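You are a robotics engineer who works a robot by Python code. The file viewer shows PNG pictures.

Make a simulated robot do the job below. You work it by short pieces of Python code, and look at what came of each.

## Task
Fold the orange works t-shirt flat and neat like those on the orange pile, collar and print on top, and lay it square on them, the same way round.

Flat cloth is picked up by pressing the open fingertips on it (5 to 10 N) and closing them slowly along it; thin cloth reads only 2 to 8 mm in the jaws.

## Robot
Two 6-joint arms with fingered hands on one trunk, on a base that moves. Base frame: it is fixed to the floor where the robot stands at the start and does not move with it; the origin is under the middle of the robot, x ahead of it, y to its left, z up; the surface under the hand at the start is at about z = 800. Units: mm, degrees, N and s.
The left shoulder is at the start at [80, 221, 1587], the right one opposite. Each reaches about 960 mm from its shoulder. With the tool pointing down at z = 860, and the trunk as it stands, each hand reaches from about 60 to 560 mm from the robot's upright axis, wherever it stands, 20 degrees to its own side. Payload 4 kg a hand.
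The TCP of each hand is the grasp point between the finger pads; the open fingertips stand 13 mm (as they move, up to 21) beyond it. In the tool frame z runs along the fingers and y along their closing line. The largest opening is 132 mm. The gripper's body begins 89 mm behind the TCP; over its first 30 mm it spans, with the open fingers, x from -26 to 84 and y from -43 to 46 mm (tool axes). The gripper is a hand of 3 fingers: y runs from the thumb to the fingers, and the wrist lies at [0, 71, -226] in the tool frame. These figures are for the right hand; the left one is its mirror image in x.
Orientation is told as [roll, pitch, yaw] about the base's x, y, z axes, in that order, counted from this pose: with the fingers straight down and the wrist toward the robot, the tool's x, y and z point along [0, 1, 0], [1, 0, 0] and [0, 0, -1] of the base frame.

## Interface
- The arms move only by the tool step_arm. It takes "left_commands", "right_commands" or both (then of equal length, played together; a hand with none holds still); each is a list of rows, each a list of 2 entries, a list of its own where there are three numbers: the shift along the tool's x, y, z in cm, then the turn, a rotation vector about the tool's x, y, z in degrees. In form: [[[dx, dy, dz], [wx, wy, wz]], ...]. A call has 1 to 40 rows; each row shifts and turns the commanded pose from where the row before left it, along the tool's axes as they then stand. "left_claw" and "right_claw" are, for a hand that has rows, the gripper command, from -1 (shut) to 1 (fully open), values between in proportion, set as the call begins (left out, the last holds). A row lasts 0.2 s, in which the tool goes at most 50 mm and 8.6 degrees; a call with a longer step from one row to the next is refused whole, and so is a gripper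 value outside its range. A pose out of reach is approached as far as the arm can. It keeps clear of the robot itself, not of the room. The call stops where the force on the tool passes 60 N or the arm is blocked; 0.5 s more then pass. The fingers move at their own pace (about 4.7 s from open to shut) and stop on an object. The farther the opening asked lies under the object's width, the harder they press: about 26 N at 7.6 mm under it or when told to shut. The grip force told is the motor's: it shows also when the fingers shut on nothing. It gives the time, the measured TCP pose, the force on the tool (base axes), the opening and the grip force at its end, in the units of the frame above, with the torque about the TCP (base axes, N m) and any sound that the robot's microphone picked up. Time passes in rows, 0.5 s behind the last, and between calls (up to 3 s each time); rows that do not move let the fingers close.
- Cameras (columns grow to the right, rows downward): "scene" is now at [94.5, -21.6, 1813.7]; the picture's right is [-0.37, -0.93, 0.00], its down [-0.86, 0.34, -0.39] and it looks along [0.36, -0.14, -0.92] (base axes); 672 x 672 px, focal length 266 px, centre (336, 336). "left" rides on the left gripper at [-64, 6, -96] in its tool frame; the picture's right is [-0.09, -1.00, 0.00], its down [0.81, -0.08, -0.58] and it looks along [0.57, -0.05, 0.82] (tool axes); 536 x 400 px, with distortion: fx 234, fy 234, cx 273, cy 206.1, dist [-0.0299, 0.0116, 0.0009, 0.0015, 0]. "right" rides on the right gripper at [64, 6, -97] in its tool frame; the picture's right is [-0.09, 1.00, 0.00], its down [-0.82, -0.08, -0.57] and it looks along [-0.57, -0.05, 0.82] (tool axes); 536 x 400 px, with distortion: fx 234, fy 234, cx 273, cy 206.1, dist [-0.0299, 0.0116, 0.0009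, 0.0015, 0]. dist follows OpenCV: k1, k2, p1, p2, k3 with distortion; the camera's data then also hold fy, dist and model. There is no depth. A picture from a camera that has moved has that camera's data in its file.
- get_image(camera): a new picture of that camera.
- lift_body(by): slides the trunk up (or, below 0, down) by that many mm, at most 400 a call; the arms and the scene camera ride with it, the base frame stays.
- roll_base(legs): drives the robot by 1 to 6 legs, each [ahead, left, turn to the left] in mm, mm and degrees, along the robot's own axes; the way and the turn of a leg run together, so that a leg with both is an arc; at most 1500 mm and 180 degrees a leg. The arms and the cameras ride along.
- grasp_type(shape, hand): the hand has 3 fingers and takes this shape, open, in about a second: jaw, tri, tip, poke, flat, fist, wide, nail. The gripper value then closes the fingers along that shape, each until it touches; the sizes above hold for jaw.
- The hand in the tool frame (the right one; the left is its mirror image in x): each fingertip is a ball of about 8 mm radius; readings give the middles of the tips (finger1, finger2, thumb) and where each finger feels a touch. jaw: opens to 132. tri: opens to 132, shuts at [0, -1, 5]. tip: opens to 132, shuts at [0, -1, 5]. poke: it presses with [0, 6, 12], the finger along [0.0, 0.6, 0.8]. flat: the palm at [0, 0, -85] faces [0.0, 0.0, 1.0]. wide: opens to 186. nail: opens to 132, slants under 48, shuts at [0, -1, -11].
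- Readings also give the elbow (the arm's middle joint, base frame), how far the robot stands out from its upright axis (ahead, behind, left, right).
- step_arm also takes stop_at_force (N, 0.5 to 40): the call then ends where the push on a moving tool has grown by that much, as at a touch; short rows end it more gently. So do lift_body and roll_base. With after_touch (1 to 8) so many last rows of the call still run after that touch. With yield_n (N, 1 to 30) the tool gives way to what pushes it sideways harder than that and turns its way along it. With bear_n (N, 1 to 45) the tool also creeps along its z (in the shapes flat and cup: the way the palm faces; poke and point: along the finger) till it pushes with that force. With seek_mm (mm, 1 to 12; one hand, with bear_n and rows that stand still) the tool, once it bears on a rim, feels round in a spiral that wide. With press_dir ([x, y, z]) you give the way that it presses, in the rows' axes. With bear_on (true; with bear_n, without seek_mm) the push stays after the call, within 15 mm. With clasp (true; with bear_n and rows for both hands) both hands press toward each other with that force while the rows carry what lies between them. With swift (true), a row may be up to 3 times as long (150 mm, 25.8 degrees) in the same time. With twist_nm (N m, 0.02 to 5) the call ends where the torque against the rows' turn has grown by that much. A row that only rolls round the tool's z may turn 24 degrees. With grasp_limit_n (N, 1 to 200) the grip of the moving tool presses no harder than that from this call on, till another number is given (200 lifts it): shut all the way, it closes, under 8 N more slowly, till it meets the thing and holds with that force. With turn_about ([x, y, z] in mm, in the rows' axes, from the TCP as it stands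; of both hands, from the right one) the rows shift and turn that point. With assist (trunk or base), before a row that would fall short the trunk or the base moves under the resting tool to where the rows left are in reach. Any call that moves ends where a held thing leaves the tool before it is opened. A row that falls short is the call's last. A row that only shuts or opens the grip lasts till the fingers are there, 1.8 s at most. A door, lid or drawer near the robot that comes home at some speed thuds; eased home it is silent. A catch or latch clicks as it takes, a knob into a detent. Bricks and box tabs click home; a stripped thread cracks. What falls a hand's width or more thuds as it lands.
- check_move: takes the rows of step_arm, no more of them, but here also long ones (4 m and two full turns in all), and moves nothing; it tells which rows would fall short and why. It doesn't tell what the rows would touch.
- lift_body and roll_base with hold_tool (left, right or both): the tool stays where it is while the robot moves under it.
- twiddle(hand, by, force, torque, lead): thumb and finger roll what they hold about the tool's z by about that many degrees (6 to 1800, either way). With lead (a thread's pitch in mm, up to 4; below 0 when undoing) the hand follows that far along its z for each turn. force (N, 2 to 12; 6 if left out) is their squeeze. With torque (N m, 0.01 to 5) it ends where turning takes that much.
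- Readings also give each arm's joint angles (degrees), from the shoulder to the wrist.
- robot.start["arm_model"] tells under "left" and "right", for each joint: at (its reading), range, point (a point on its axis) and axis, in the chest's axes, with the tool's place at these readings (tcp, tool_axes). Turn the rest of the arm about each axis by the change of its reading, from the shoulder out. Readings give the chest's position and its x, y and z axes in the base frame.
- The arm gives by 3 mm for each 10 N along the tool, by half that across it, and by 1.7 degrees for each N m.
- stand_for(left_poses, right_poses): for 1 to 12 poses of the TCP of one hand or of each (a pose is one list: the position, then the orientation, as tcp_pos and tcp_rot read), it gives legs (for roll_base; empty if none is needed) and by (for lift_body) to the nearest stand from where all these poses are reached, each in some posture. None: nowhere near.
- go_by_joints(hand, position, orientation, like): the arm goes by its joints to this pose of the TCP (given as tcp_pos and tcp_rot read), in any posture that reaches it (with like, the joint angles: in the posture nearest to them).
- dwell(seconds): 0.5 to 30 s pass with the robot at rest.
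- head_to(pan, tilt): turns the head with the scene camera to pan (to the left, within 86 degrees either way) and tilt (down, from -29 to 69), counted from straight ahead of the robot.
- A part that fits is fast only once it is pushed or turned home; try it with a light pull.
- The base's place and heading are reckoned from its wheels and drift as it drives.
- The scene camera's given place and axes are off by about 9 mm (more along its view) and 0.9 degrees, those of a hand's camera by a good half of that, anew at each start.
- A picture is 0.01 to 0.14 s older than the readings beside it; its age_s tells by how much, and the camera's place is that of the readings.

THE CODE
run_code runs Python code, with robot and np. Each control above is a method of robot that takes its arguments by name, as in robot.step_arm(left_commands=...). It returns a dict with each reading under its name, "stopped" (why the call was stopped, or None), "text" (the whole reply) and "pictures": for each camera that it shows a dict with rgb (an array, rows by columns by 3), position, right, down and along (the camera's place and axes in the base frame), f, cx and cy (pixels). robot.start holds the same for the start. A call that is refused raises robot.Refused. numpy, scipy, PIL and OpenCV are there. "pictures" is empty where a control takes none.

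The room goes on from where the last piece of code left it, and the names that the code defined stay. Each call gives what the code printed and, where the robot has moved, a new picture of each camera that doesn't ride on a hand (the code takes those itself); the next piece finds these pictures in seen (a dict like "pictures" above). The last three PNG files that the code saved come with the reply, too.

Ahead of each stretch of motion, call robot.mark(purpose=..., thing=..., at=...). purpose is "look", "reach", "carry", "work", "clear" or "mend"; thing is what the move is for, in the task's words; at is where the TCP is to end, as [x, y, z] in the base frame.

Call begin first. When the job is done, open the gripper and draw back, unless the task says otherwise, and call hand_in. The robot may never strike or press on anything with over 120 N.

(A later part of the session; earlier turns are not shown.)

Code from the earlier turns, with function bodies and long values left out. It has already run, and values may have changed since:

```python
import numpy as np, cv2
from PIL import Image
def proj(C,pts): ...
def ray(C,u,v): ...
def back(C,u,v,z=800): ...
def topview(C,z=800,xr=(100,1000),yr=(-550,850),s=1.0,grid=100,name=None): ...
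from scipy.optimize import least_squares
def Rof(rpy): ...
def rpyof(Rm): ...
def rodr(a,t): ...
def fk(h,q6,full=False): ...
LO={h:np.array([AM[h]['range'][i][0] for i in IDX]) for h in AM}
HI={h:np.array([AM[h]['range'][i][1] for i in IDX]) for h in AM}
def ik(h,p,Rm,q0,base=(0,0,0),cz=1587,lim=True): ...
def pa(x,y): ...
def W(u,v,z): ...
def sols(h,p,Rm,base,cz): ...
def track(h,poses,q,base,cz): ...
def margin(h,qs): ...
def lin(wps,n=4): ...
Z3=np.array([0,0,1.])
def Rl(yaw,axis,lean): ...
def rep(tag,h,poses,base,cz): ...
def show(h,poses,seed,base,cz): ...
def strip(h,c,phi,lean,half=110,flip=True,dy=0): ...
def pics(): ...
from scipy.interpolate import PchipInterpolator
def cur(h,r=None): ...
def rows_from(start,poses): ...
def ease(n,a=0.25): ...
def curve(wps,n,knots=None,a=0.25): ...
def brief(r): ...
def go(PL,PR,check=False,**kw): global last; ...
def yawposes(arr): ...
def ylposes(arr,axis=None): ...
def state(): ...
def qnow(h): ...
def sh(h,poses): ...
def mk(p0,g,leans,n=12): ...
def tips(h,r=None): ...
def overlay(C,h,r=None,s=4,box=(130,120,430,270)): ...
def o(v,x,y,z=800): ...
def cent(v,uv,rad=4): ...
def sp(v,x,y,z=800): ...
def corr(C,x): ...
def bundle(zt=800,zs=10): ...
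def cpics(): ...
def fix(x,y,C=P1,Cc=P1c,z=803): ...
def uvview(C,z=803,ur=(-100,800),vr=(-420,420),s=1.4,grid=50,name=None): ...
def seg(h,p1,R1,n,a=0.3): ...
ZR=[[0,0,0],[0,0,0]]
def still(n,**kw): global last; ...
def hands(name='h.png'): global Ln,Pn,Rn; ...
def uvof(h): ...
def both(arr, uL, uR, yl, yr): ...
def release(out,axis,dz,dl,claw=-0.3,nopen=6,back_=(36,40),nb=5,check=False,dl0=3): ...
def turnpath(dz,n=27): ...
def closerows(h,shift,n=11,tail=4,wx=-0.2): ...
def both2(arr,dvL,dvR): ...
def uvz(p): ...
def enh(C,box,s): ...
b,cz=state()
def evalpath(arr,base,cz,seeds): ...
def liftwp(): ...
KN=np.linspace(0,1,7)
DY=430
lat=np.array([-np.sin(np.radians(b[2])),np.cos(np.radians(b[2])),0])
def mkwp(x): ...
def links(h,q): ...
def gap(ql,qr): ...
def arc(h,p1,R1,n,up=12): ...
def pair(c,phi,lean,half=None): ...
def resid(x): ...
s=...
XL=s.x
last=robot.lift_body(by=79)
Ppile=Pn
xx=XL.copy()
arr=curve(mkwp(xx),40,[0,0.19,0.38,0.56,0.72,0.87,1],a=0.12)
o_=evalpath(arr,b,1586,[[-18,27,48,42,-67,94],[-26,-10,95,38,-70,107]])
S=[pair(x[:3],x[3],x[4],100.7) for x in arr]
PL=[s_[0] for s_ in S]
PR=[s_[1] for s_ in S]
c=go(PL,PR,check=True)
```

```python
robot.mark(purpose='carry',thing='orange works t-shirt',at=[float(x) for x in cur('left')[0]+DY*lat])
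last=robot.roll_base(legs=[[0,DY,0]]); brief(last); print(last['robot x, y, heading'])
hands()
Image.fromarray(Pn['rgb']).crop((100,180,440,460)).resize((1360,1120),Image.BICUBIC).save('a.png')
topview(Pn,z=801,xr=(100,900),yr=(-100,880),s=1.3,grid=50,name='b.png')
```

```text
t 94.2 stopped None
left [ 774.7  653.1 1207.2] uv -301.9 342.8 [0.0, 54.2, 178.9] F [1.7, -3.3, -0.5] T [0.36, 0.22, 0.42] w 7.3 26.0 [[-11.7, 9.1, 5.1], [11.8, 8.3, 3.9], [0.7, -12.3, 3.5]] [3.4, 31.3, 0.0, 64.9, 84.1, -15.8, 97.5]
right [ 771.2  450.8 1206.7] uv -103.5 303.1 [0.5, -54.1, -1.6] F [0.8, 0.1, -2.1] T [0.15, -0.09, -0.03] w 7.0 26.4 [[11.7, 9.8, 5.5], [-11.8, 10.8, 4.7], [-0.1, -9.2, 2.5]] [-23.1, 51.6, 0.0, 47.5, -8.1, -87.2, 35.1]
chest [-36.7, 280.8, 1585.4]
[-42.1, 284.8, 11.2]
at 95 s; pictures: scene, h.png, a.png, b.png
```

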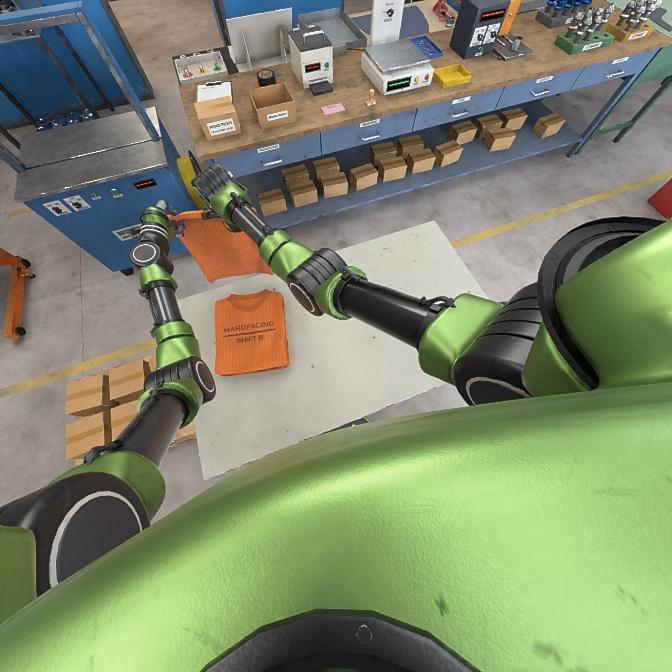

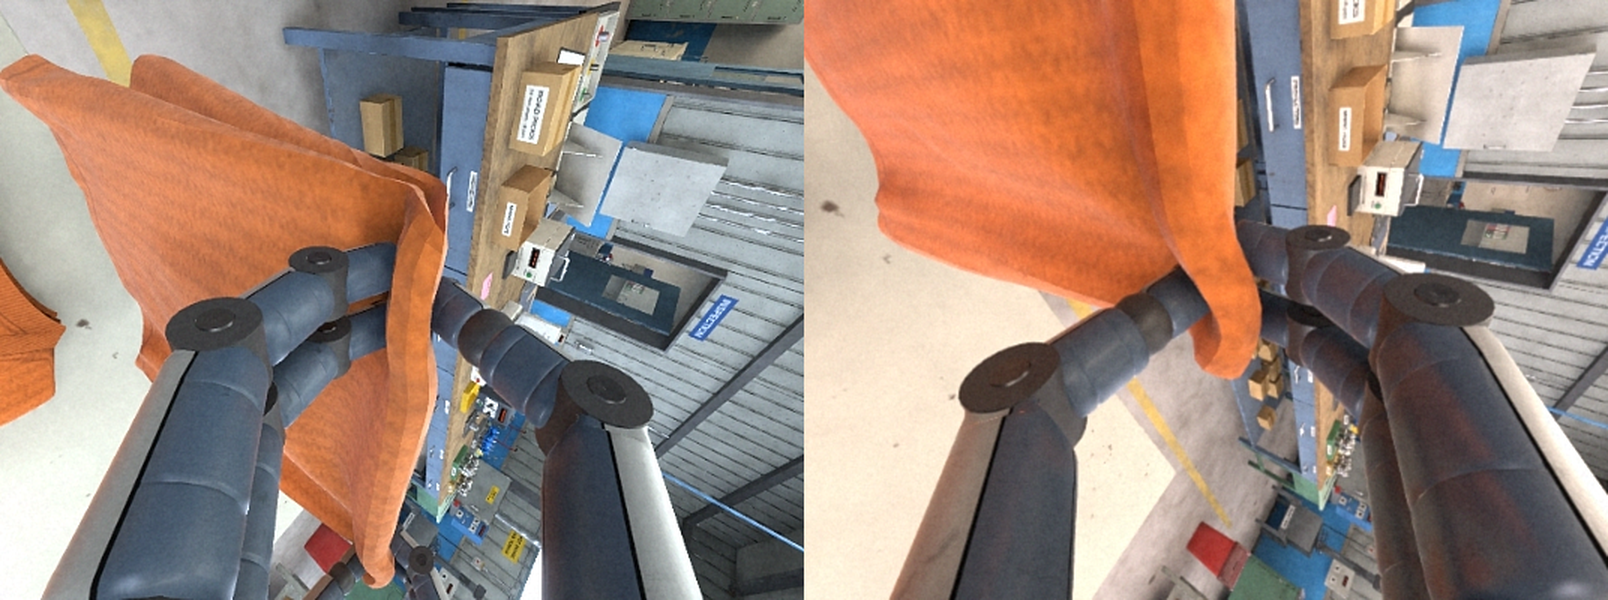

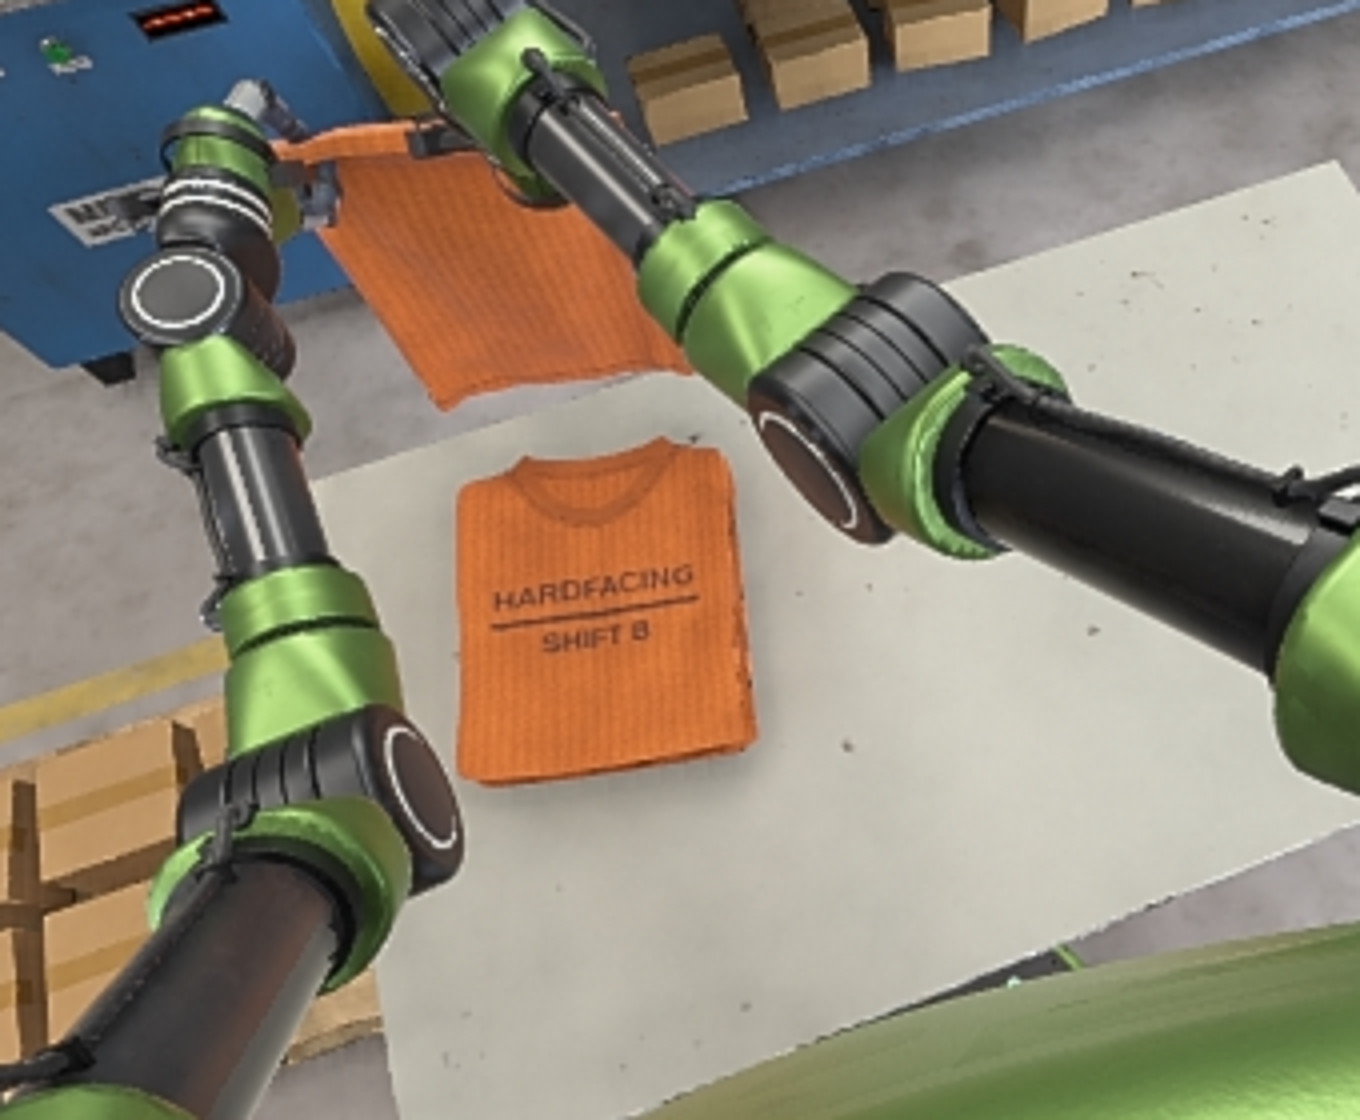

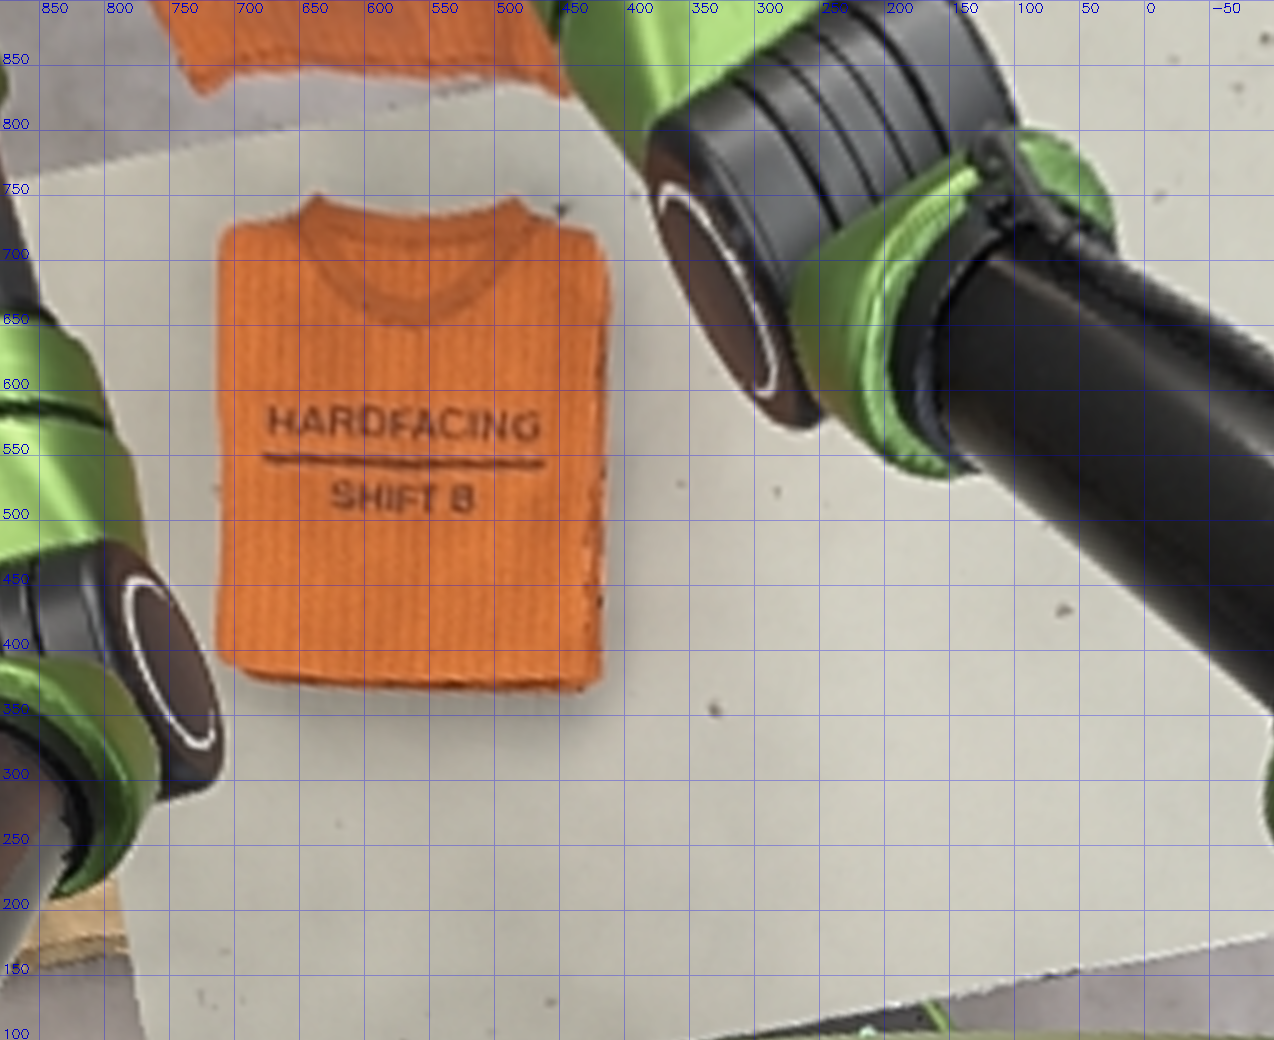

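```python
PileNow=Pn
PH1=-1.2
c0=(cur('left')[0]+cur('right')[0])/2; print(c0)
def yy(x): return 555+(x-393)*np.tan(np.radians(PH1))
wp=[np.r_[c0,-1.2,54]]+[(x,yy(x),z,PH1,l) for x,z,l in ((755,1172,53),(712,1140,51),(640,1085,48),(550,1005,45),(460,926,42),(404,884,40))]
arr=curve(wp,30,a=0.2)
b,cz=state()
o_=evalpath(arr,b,cz,[qnow('left'),qnow('right')])
for x,l_,r_ in list(zip(arr,o_['left'],o_['right']))[::4]: print(x.round(0),l_.round(0),r_.round(0),round(gap(l_[:6],r_[:6])))
S=[pair(x[:3],x[3],x[4],101) for x in arr]; PL=[s_[0] for s_ in S]; PR=[s_[1] for s_ in S]
c=go(PL,PR,check=True)
if 'short' not in c['text']:
    robot.mark(purpose='carry',thing='orange works t-shirt onto the orange pile',at=[float(x) for x in pair((393,555,878),PH1,40)[0][0]])
    go(PL,PR); hands()
    a=topview(PileNow,z=852,xr=(280,800),yr=(360,760),s=1.8,grid=50); b_=topview(Pn,z=866,xr=(280,800),yr=(360,760),s=1.8,grid=50)
    Image.fromarray(np.hstack([a,b_])).save('a.png')
```

```text
[ 772.95  551.95 1206.95]
[ 772.  552. 1205.   -1.   54.] [  3.  32.  63.  86. -15.  95.   0.] [-23.  52.  45.  -8. -86.  35.   0.] 58
[ 753.  547. 1170.   -1.   53.] [  3.  28.  64.  93. -15.  88.   0.] [-23.  48.  48.  -7. -86.  36.   0.] 58
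[ 688.  549. 1122.   -1.   50.] [  5.  18.  73.  85. -17.  95.   0.] [-26.  38.  60.  -6. -90.  38.   0.] 58
[ 623.  550. 1071.   -1.   47.] [  7.   9.  78.  88. -20.  91.   0.] [-30.  29.  66.  -5. -90.  42.   0.] 58
[ 562.  551. 1016.   -1.   45.] [ 10.   2.  79.  99. -23.  78.   0.] [-34.  23.  68.  -4. -88.  46.   0.] 58
[501. 553. 961.  -1.  43.] [ 14.  -3.  77. 108. -27.  67.   0.] [-39.  18.  67.  -3. -83.  51.   0.] 58
[439. 554. 909.  -1.  41.] [ 19.  -8.  73. 112. -34.  58.   0.] [-44.  14.  64.  -1. -78.  57.   0.] 58
[405. 555. 885.  -1.  40.] [ 23. -10.  71. 113. -38.  55.   0.] [-47.  13.  62.   0. -75.  59.   0.] 58
every row is in reach
left fingertips at the last pose, as now bent (base frame): [[402.0, 670.0, 873.0], [402.0, 646.0, 875.0], [417.0, 658.0, 888.0]]
right fingertips at the last pose, as now bent (base frame): [[413.0, 467.0, 886.0], [413.0, 443.0, 886.0], [396.0, 456.0, 876.0]]
t 103.0 stopped None
left [405.8 657.5 883.6] uv -372.2 -19.4 [0.2, 40.2, 178.8] F [-0.1, -3.1, 0.9] T [0.42, 0.04, 0.37] w 7.3 25.9 [[-11.7, 9.1, 5.1], [11.8, 8.3, 3.9], [0.7, -12.3, 3.5]] [23.5, -9.2, 0.0, 70.4, 112.2, -38.8, 55.4]
right [401.7 455.3 883.7] uv -174.0 -59.6 [0.1, -40.1, -1.2] F [2.0, -0.2, 0.7] T [0.14, -0.02, -0.06] w 7.0 25.8 [[11.7, 9.8, 5.5], [-11.8, 10.8, 4.7], [-0.1, -9.2, 2.5]] [-47.2, 12.8, 0.0, 62.1, -0.1, -74.8, 59.6]
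chest [-41.1, 283.5, 1585.4]
at 103 s; pictures: scene, h.png, a.png
```

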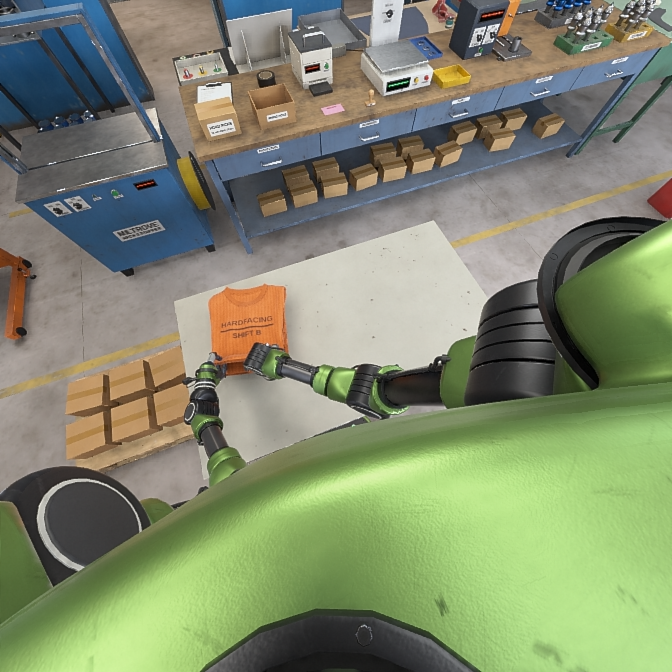

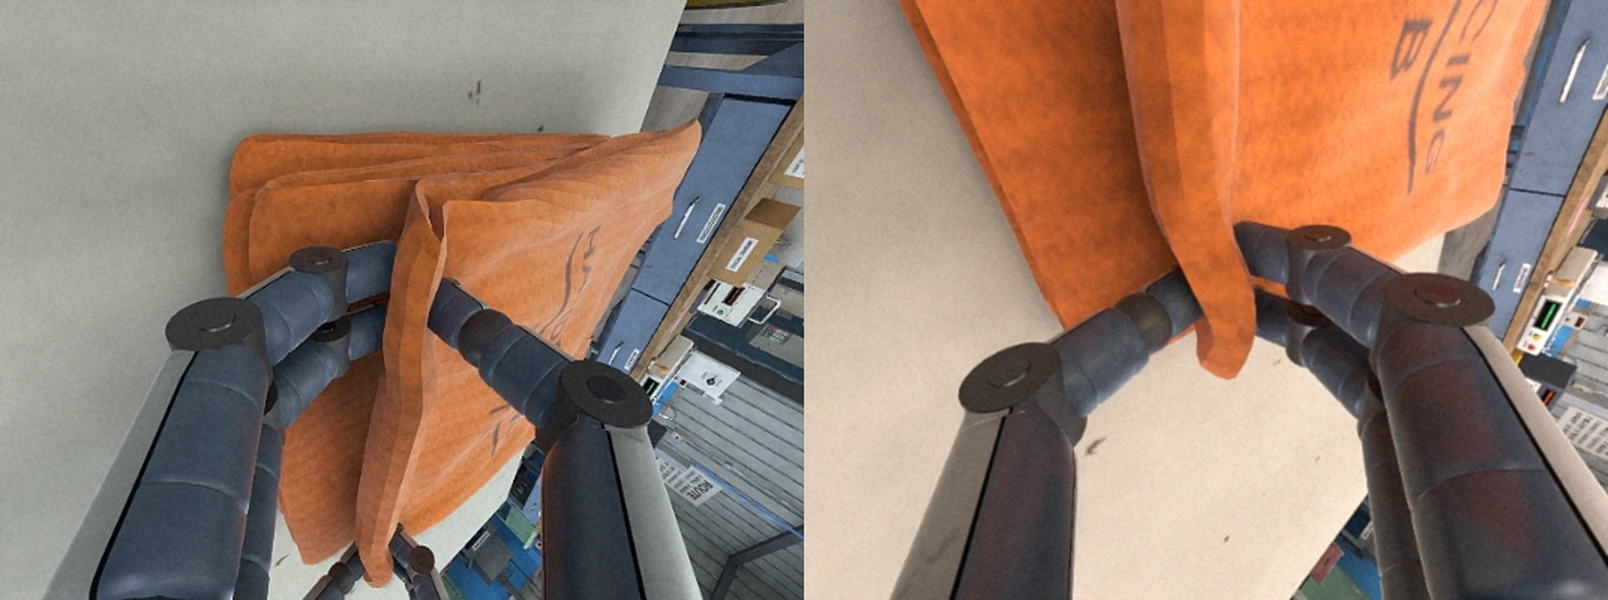

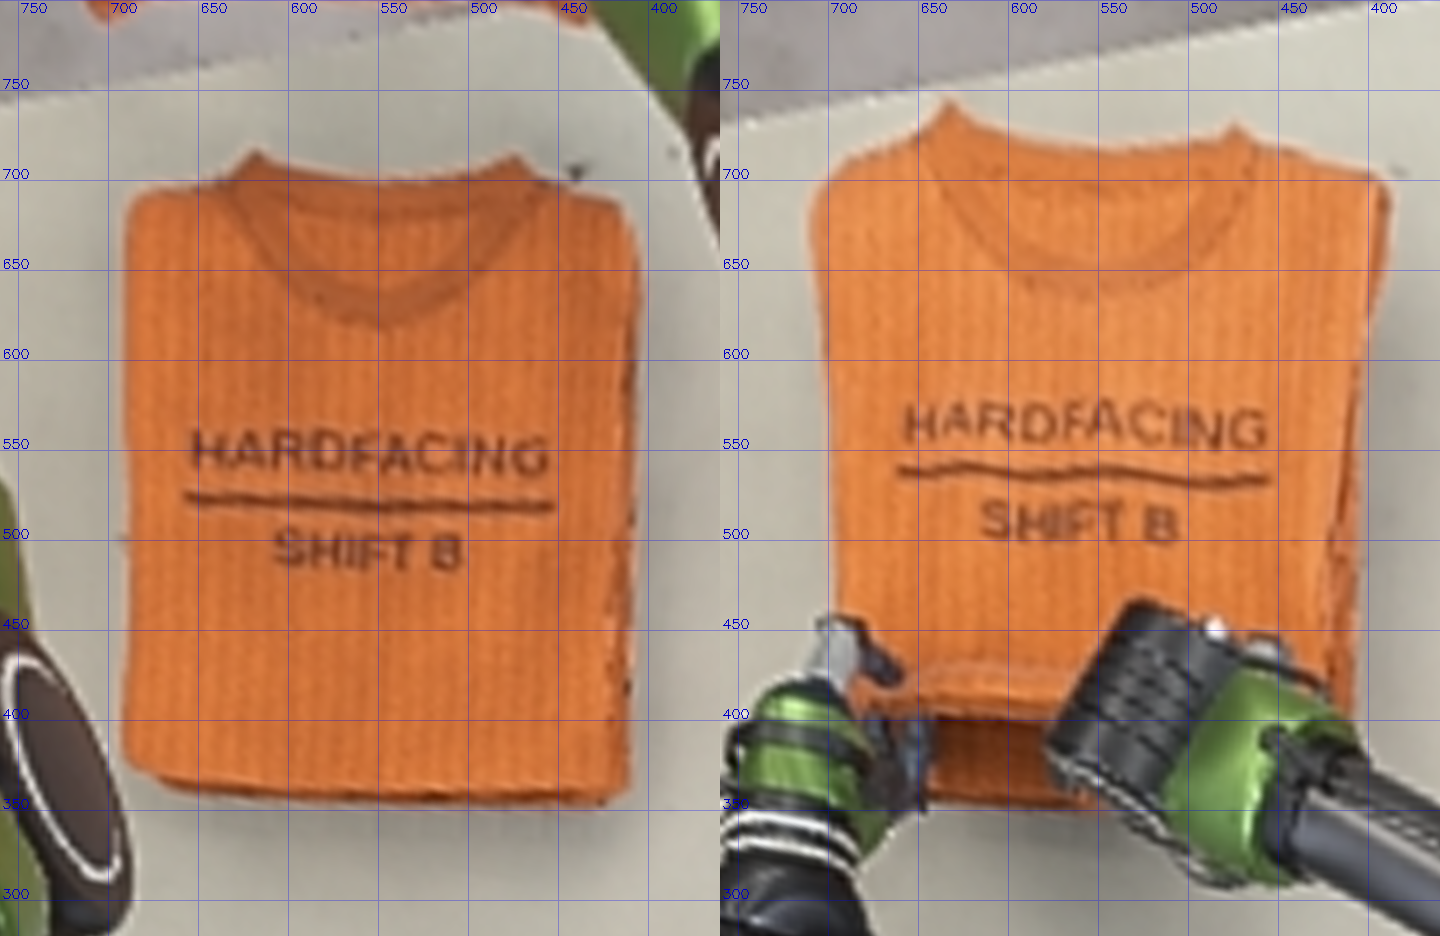

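```python
brief(last)
Pn,Ln,Rn=cpics(); Ph,Lh,Rh=Pn,Ln,Rn
Image.fromarray(Pn['rgb']).crop((190,270,310,390)).resize((1200,1200),Image.BICUBIC).save('a.png')
Image.fromarray(Ln['rgb']).crop((250,50,490,330)).resize((1200,1400),Image.BICUBIC).save('l.png')
Image.fromarray(Rn['rgb']).crop((250,0,536,220)).resize((1430,1100),Image.BICUBIC).save('r.png')
def tri(obs):
    A=np.zeros((3,3));bb=np.zeros(3)
    for C,u,v in obs:
        d=ray(C,u,v); d/=np.linalg.norm(d); M=np.eye(3)-np.outer(d,d); A+=M; bb+=M@C['position']
    X=np.linalg.solve(A,bb); return X.round(1),[np.round(proj(C,X)-[u,v],1) for C,u,v in obs]
print('left corner',tri([(Pn,*proj(Pn,np.array([688,709,866.]))),(Ln,466,82)]))
```

```text
t 103.0 stopped None
left [405.8 657.5 883.6] uv -372.2 -19.4 [0.2, 40.2, 178.8] F [-0.1, -3.1, 0.9] T [0.42, 0.04, 0.37] w 7.3 25.9 [[-11.7, 9.1, 5.1], [11.8, 8.3, 3.9], [0.7, -12.3, 3.5]] [23.5, -9.2, 0.0, 70.4, 112.2, -38.8, 55.4]
right [401.7 455.3 883.7] uv -174.0 -59.6 [0.1, -40.1, -1.2] F [2.0, -0.2, 0.7] T [0.14, -0.02, -0.06] w 7.0 25.8 [[11.7, 9.8, 5.5], [-11.8, 10.8, 4.7], [-0.1, -9.2, 2.5]] [-47.2, 12.8, 0.0, 62.1, -0.1, -74.8, 59.6]
chest [-41.1, 283.5, 1585.4]
left corner (array([680.7, 703.4, 876.5]), [array([0.2, 0. ]), array([ 0.8, -0.7])])
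at 106 s; pictures: a.png, l.png, r.png
```

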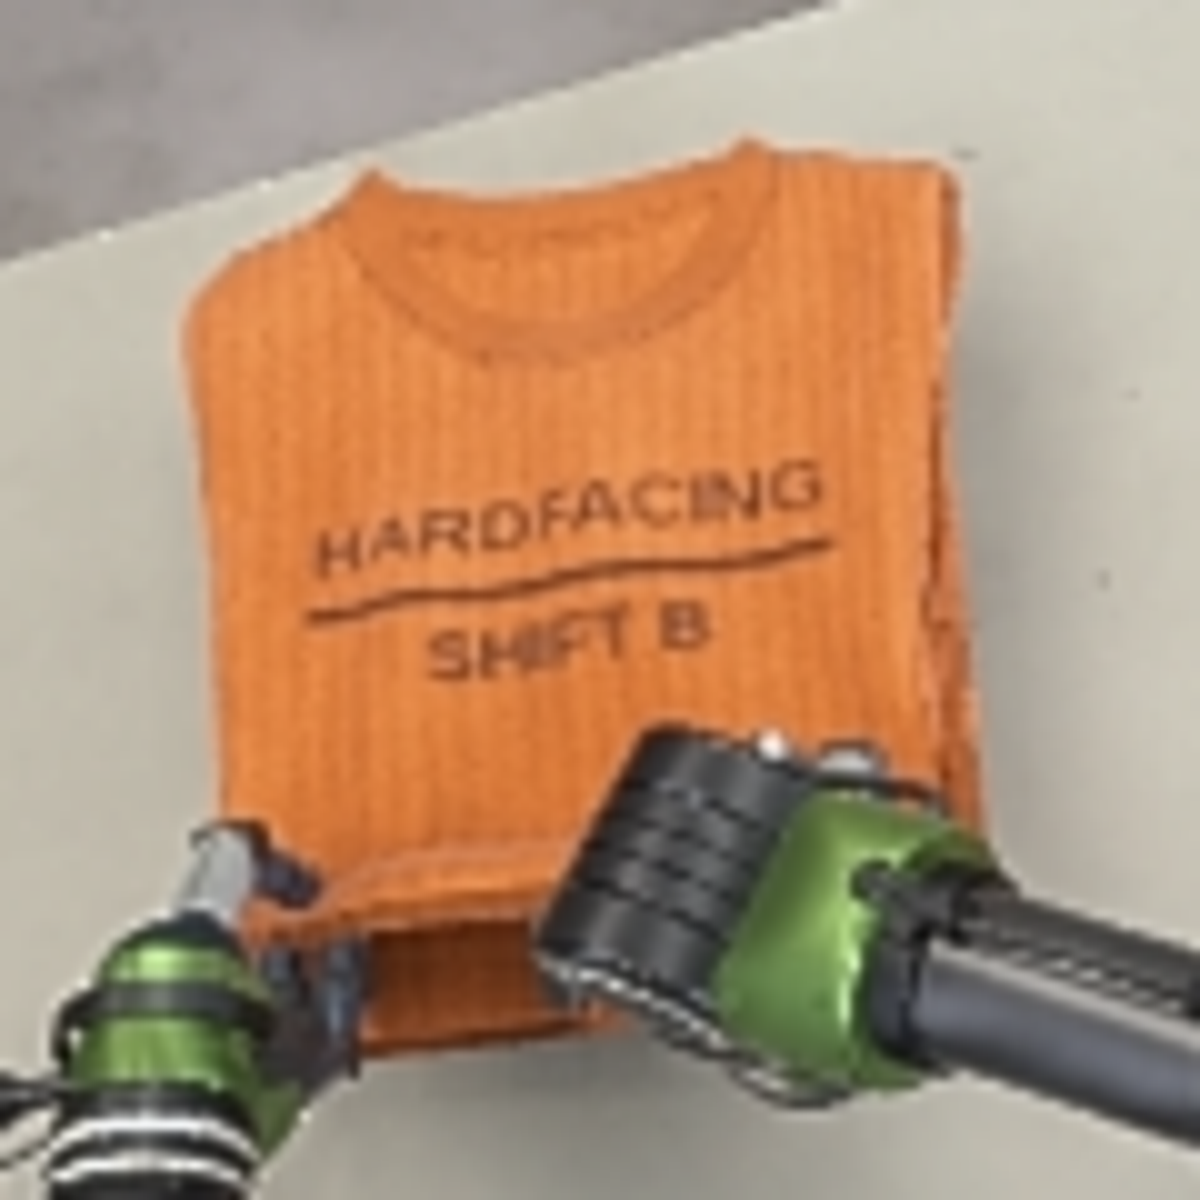

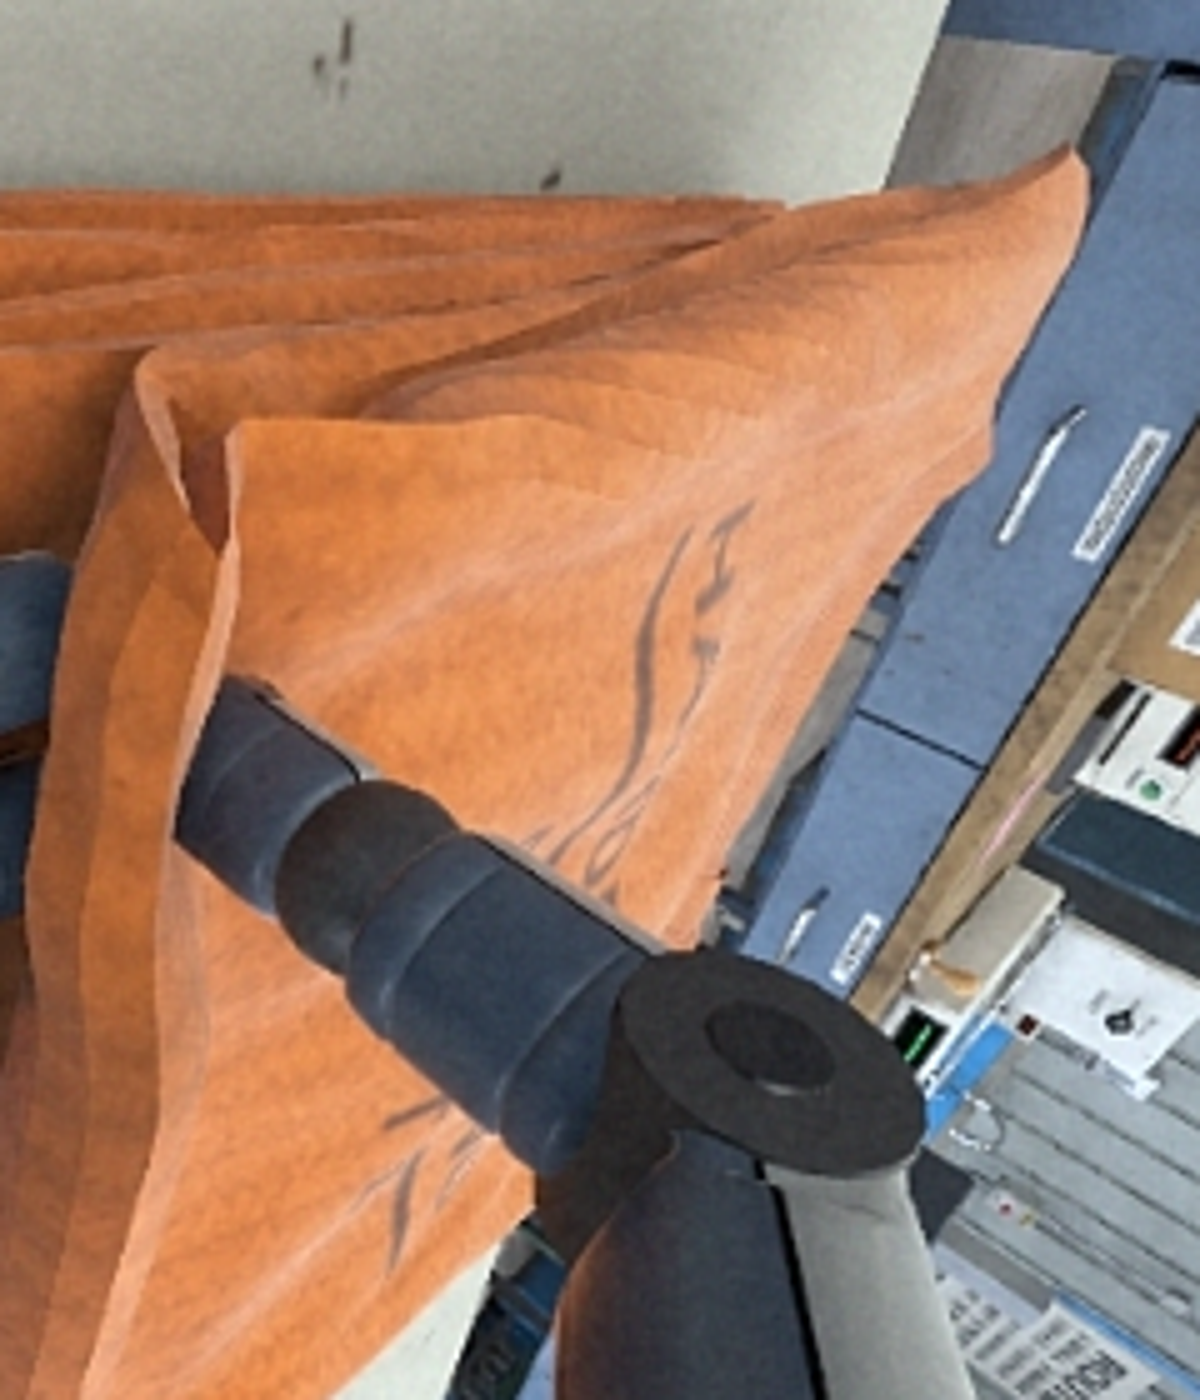

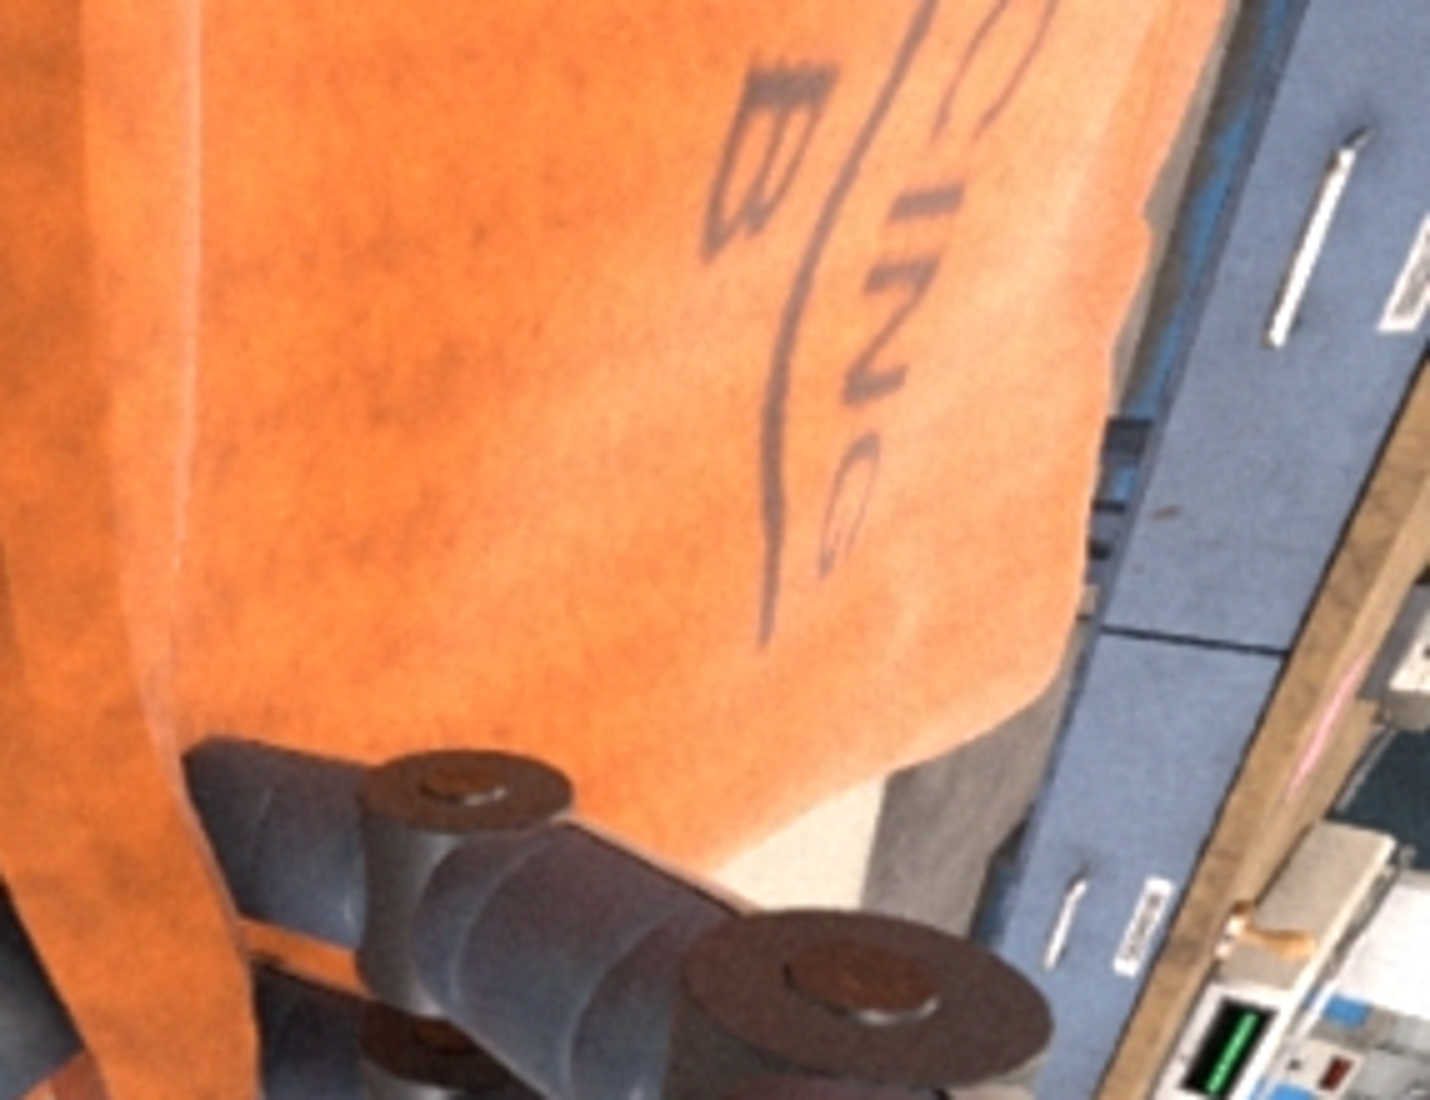

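```python
def sp_(x,y): return (Pn,190+(x+.5)/10-.5,270+(y+.5)/10-.5)
def lp_(x,y): return (Ln,250+(x+.5)/5-.5,50+(y+.5)/5-.5)
def rp_(x,y): return (Rn,250+(x+.5)/5-.5,(y+.5)/5-.5)
print('line L',tri([sp_(307,619),lp_(692,527)]))
print('line R',tri([sp_(832,543),rp_(765,645),lp_(390,1270)]))
print('collar L',tri([sp_(372,168),lp_(993,440)]))
print('collar R',tri([sp_(748,135),rp_(1152,230)]))
print('corner R',tri([sp_(938,165),rp_(1055,680)]))
for z in (860,870,880): print(z,back(*sp_(962,185),z=z).round(0),back(*sp_(915,720),z=z).round(0),back(*sp_(218,800),z=z).round(0))
print('fold apex L',back(Ln,272,193,z=893).round(0))
```

```text
line L (array([528.8, 654.5, 883. ]), [array([0.1, 0. ]), array([ 0.5, -0.3])])
line R (array([522.4, 450.8, 884.1]), [array([0.2, 0.3]), array([-1.6, -0.1]), array([1.8, 0. ])])
collar L (array([739.4, 629.9, 873.3]), [array([-0.3, -0.1]), array([-0.9,  0.6])])
collar R (array([735.1, 478.4, 862.8]), [array([-1.2, -0.2]), array([-3.3,  4.8])])
corner R (array([688.5, 393.7, 885.9]), [array([-0.3, -0.1]), array([-1.,  1.])])
860 [694. 387. 860.] [454. 431. 860.] [470. 699. 860.]
870 [687. 385. 870.] [450. 429. 870.] [466. 695. 870.]
880 [680. 384. 880.] [446. 428. 880.] [461. 690. 880.]
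fold apex L [396. 670. 893.]
at 106 s; pictures: none, as the robot has not moved
```

```python
c0=(cur('left')[0]+cur('right')[0])/2
arr=curve([np.r_[c0,PH1,40],(392,556.6,879,PH1,42),(382,557,876,PH1,44)],6,a=0.3)
S=[pair(x[:3],x[3],x[4],101) for x in arr]; PL=[s_[0] for s_ in S]; PR=[s_[1] for s_ in S]
c=go(PL,PR,check=True)
if 'short' not in c['text']:
    robot.mark(purpose='carry',thing='orange works t-shirt onto the orange pile',at=[float(x) for x in PL[-1][0]])
    go(PL,PR); hands()
    a=topview(PileNow,z=852,xr=(280,800),yr=(360,760),s=1.8,grid=50); b_=topview(Pn,z=878,xr=(280,800),yr=(360,760),s=1.8,grid=50)
    Image.fromarray(np.hstack([a,b_])).save('a.png')
    d_=np.array([np.cos(np.radians(PH1)),np.sin(np.radians(PH1)),0]); n_=np.array([-d_[1],d_[0],0])
    release(-d_,-n_,7,-12,check=True,back_=(40,36))
```

```text
every row is in reach
left fingertips at the last pose, as now bent (base frame): [[381.0, 670.0, 865.0], [381.0, 646.0, 867.0], [395.0, 658.0, 881.0]]
right fingertips at the last pose, as now bent (base frame): [[391.0, 468.0, 879.0], [391.0, 444.0, 879.0], [375.0, 456.0, 868.0]]
t 107.9 stopped None
left [383.8 658.4 875.8] uv -377.0 -40.9 [0.2, 43.8, 179.0] F [1.5, -2.6, 2.6] T [0.4, 0.1, 0.33] w 7.3 26.3 [[-11.7, 9.1, 5.1], [12.4, 7.5, 5.2], [0.7, -12.3, 3.5]] [27.6, -10.3, 0.0, 67.0, 117.1, -45.9, 48.6]
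right [379.3 456.1 877.1] uv -178.8 -81.5 [0.1, -43.9, -1.4] F [3.0, 0.2, 2.9] T [0.12, -0.1, -0.08] w 6.9 25.9 [[11.7, 9.8, 5.5], [-11.8, 10.8, 4.7], [0.6, -10.1, 1.9]] [-51.5, 10.7, 0.0, 62.5, -3.7, -71.4, 65.2]
chest [-41.5, 283.2, 1585.4]
every row is in reach
left fingertips at the last pose, as now bent (base frame): [[336.0, 671.0, 909.0], [336.0, 647.0, 910.0], [353.0, 659.0, 921.0]]
right fingertips at the last pose, as now bent (base frame): [[348.0, 469.0, 918.0], [349.0, 445.0, 919.0], [329.0, 457.0, 911.0]]
at 111 s; pictures: scene, h.png, a.png
```

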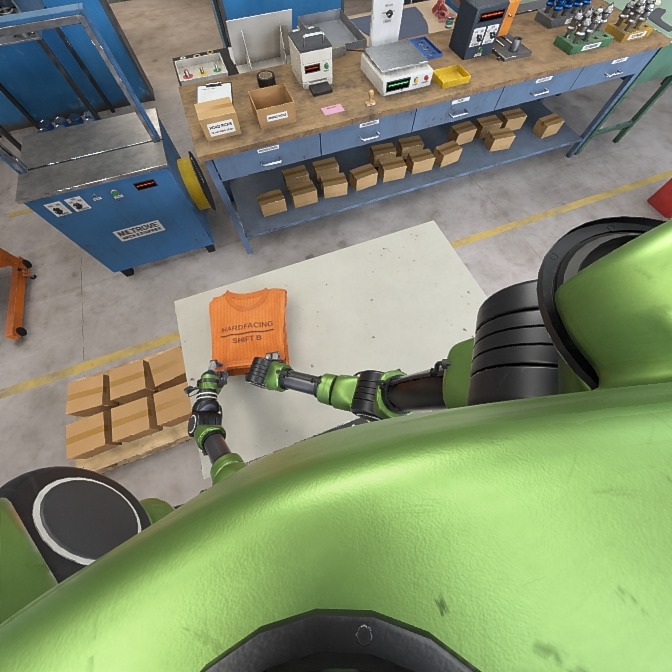

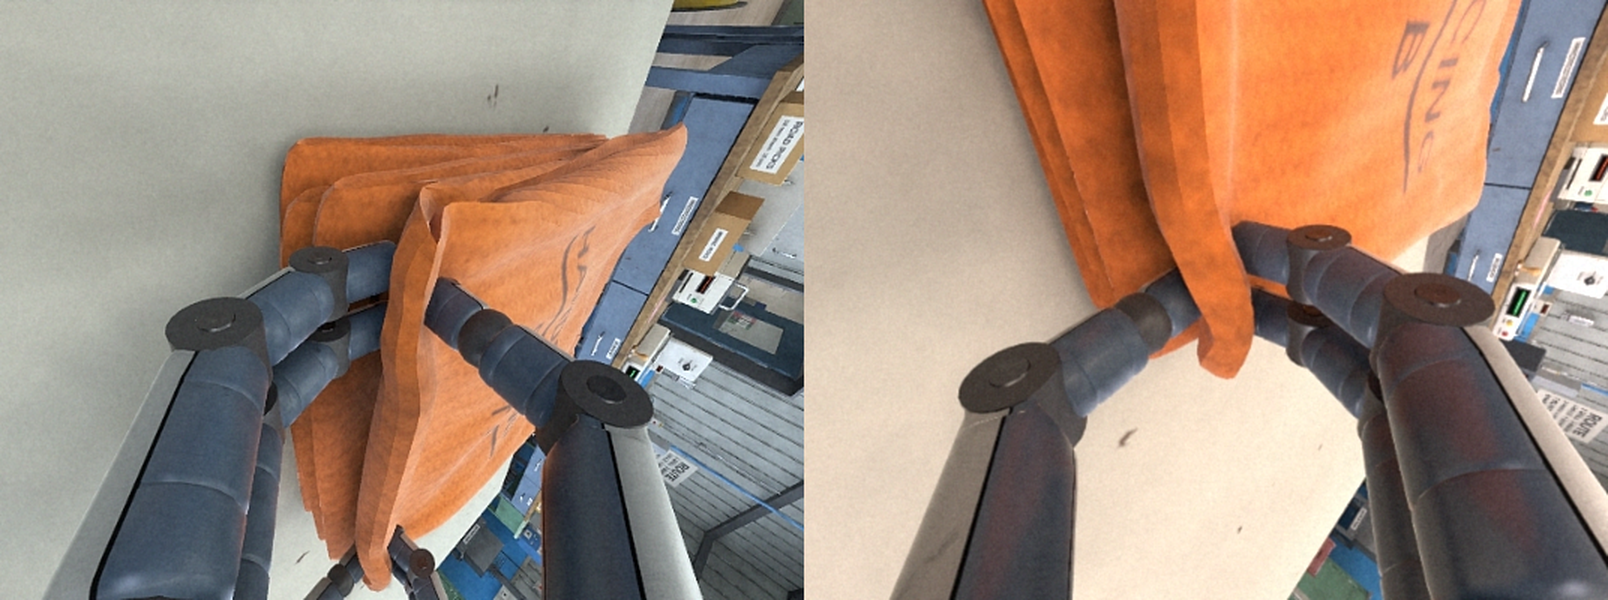

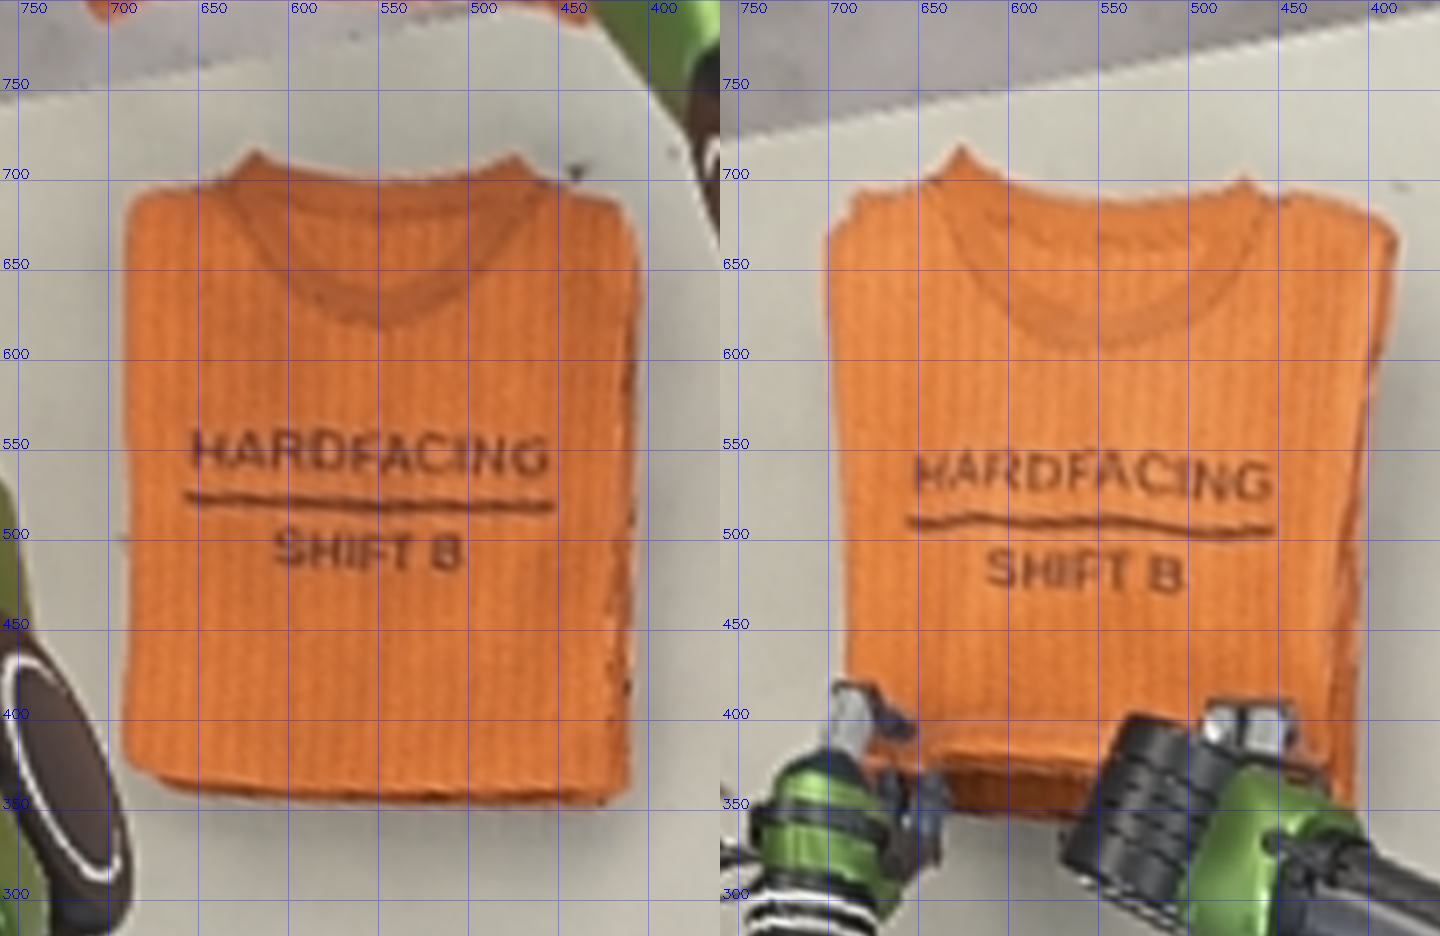

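```python
c=release(-d_,-n_,12,-12,check=True,back_=(45,34),dl0=4)
if 'short' not in c['text']:
    robot.mark(purpose='clear',thing='orange works t-shirt',at=[float(x) for x in cur('left')[0]-48*d_+46*Z3])
    release(-d_,-n_,12,-12,claw=-0.35,back_=(45,34),dl0=4); hands()
    a=topview(PileNow,z=852,xr=(280,800),yr=(360,760),s=1.8,grid=50); b_=topview(Pn,z=878,xr=(280,800),yr=(360,760),s=1.8,grid=50)
    Image.fromarray(np.hstack([a,b_])).save('a.png')
```

```text
every row is in reach
left fingertips at the last pose, as now bent (base frame): [[331.0, 671.0, 913.0], [331.0, 647.0, 913.0], [348.0, 659.0, 924.0]]
right fingertips at the last pose, as now bent (base frame): [[343.0, 469.0, 921.0], [344.0, 445.0, 922.0], [324.0, 458.0, 915.0]]
t 117.3 stopped None
left [336.1 659.3 921.4] uv -386.4 -87.7 [-0.1, 27.6, 178.9] F [1.1, -2.4, 0.2] T [0.39, 0.15, 0.27] w 42.1 0.1 [[-12.0, 30.3, 6.3], [11.8, 30.3, 6.3], [-0.2, -30.8, 4.2]] [28.7, -19.5, 0.0, 93.6, 74.0, -39.0, 91.9]
right [331.7 457.1 921.2] uv -188.3 -128.2 [-0.1, -27.8, -1.1] F [1.2, 0.5, -0.9] T [-0.01, 0.11, -0.07] w 44.2 0.0 [[12.2, 30.1, 5.4], [-11.7, 30.5, 5.8], [1.0, -31.3, 4.7]] [-49.7, 8.5, 0.0, 76.7, 10.7, -91.1, 61.7]
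chest [-41.7, 283.3, 1585.4]
at 117 s; pictures: scene, h.png, a.png
```

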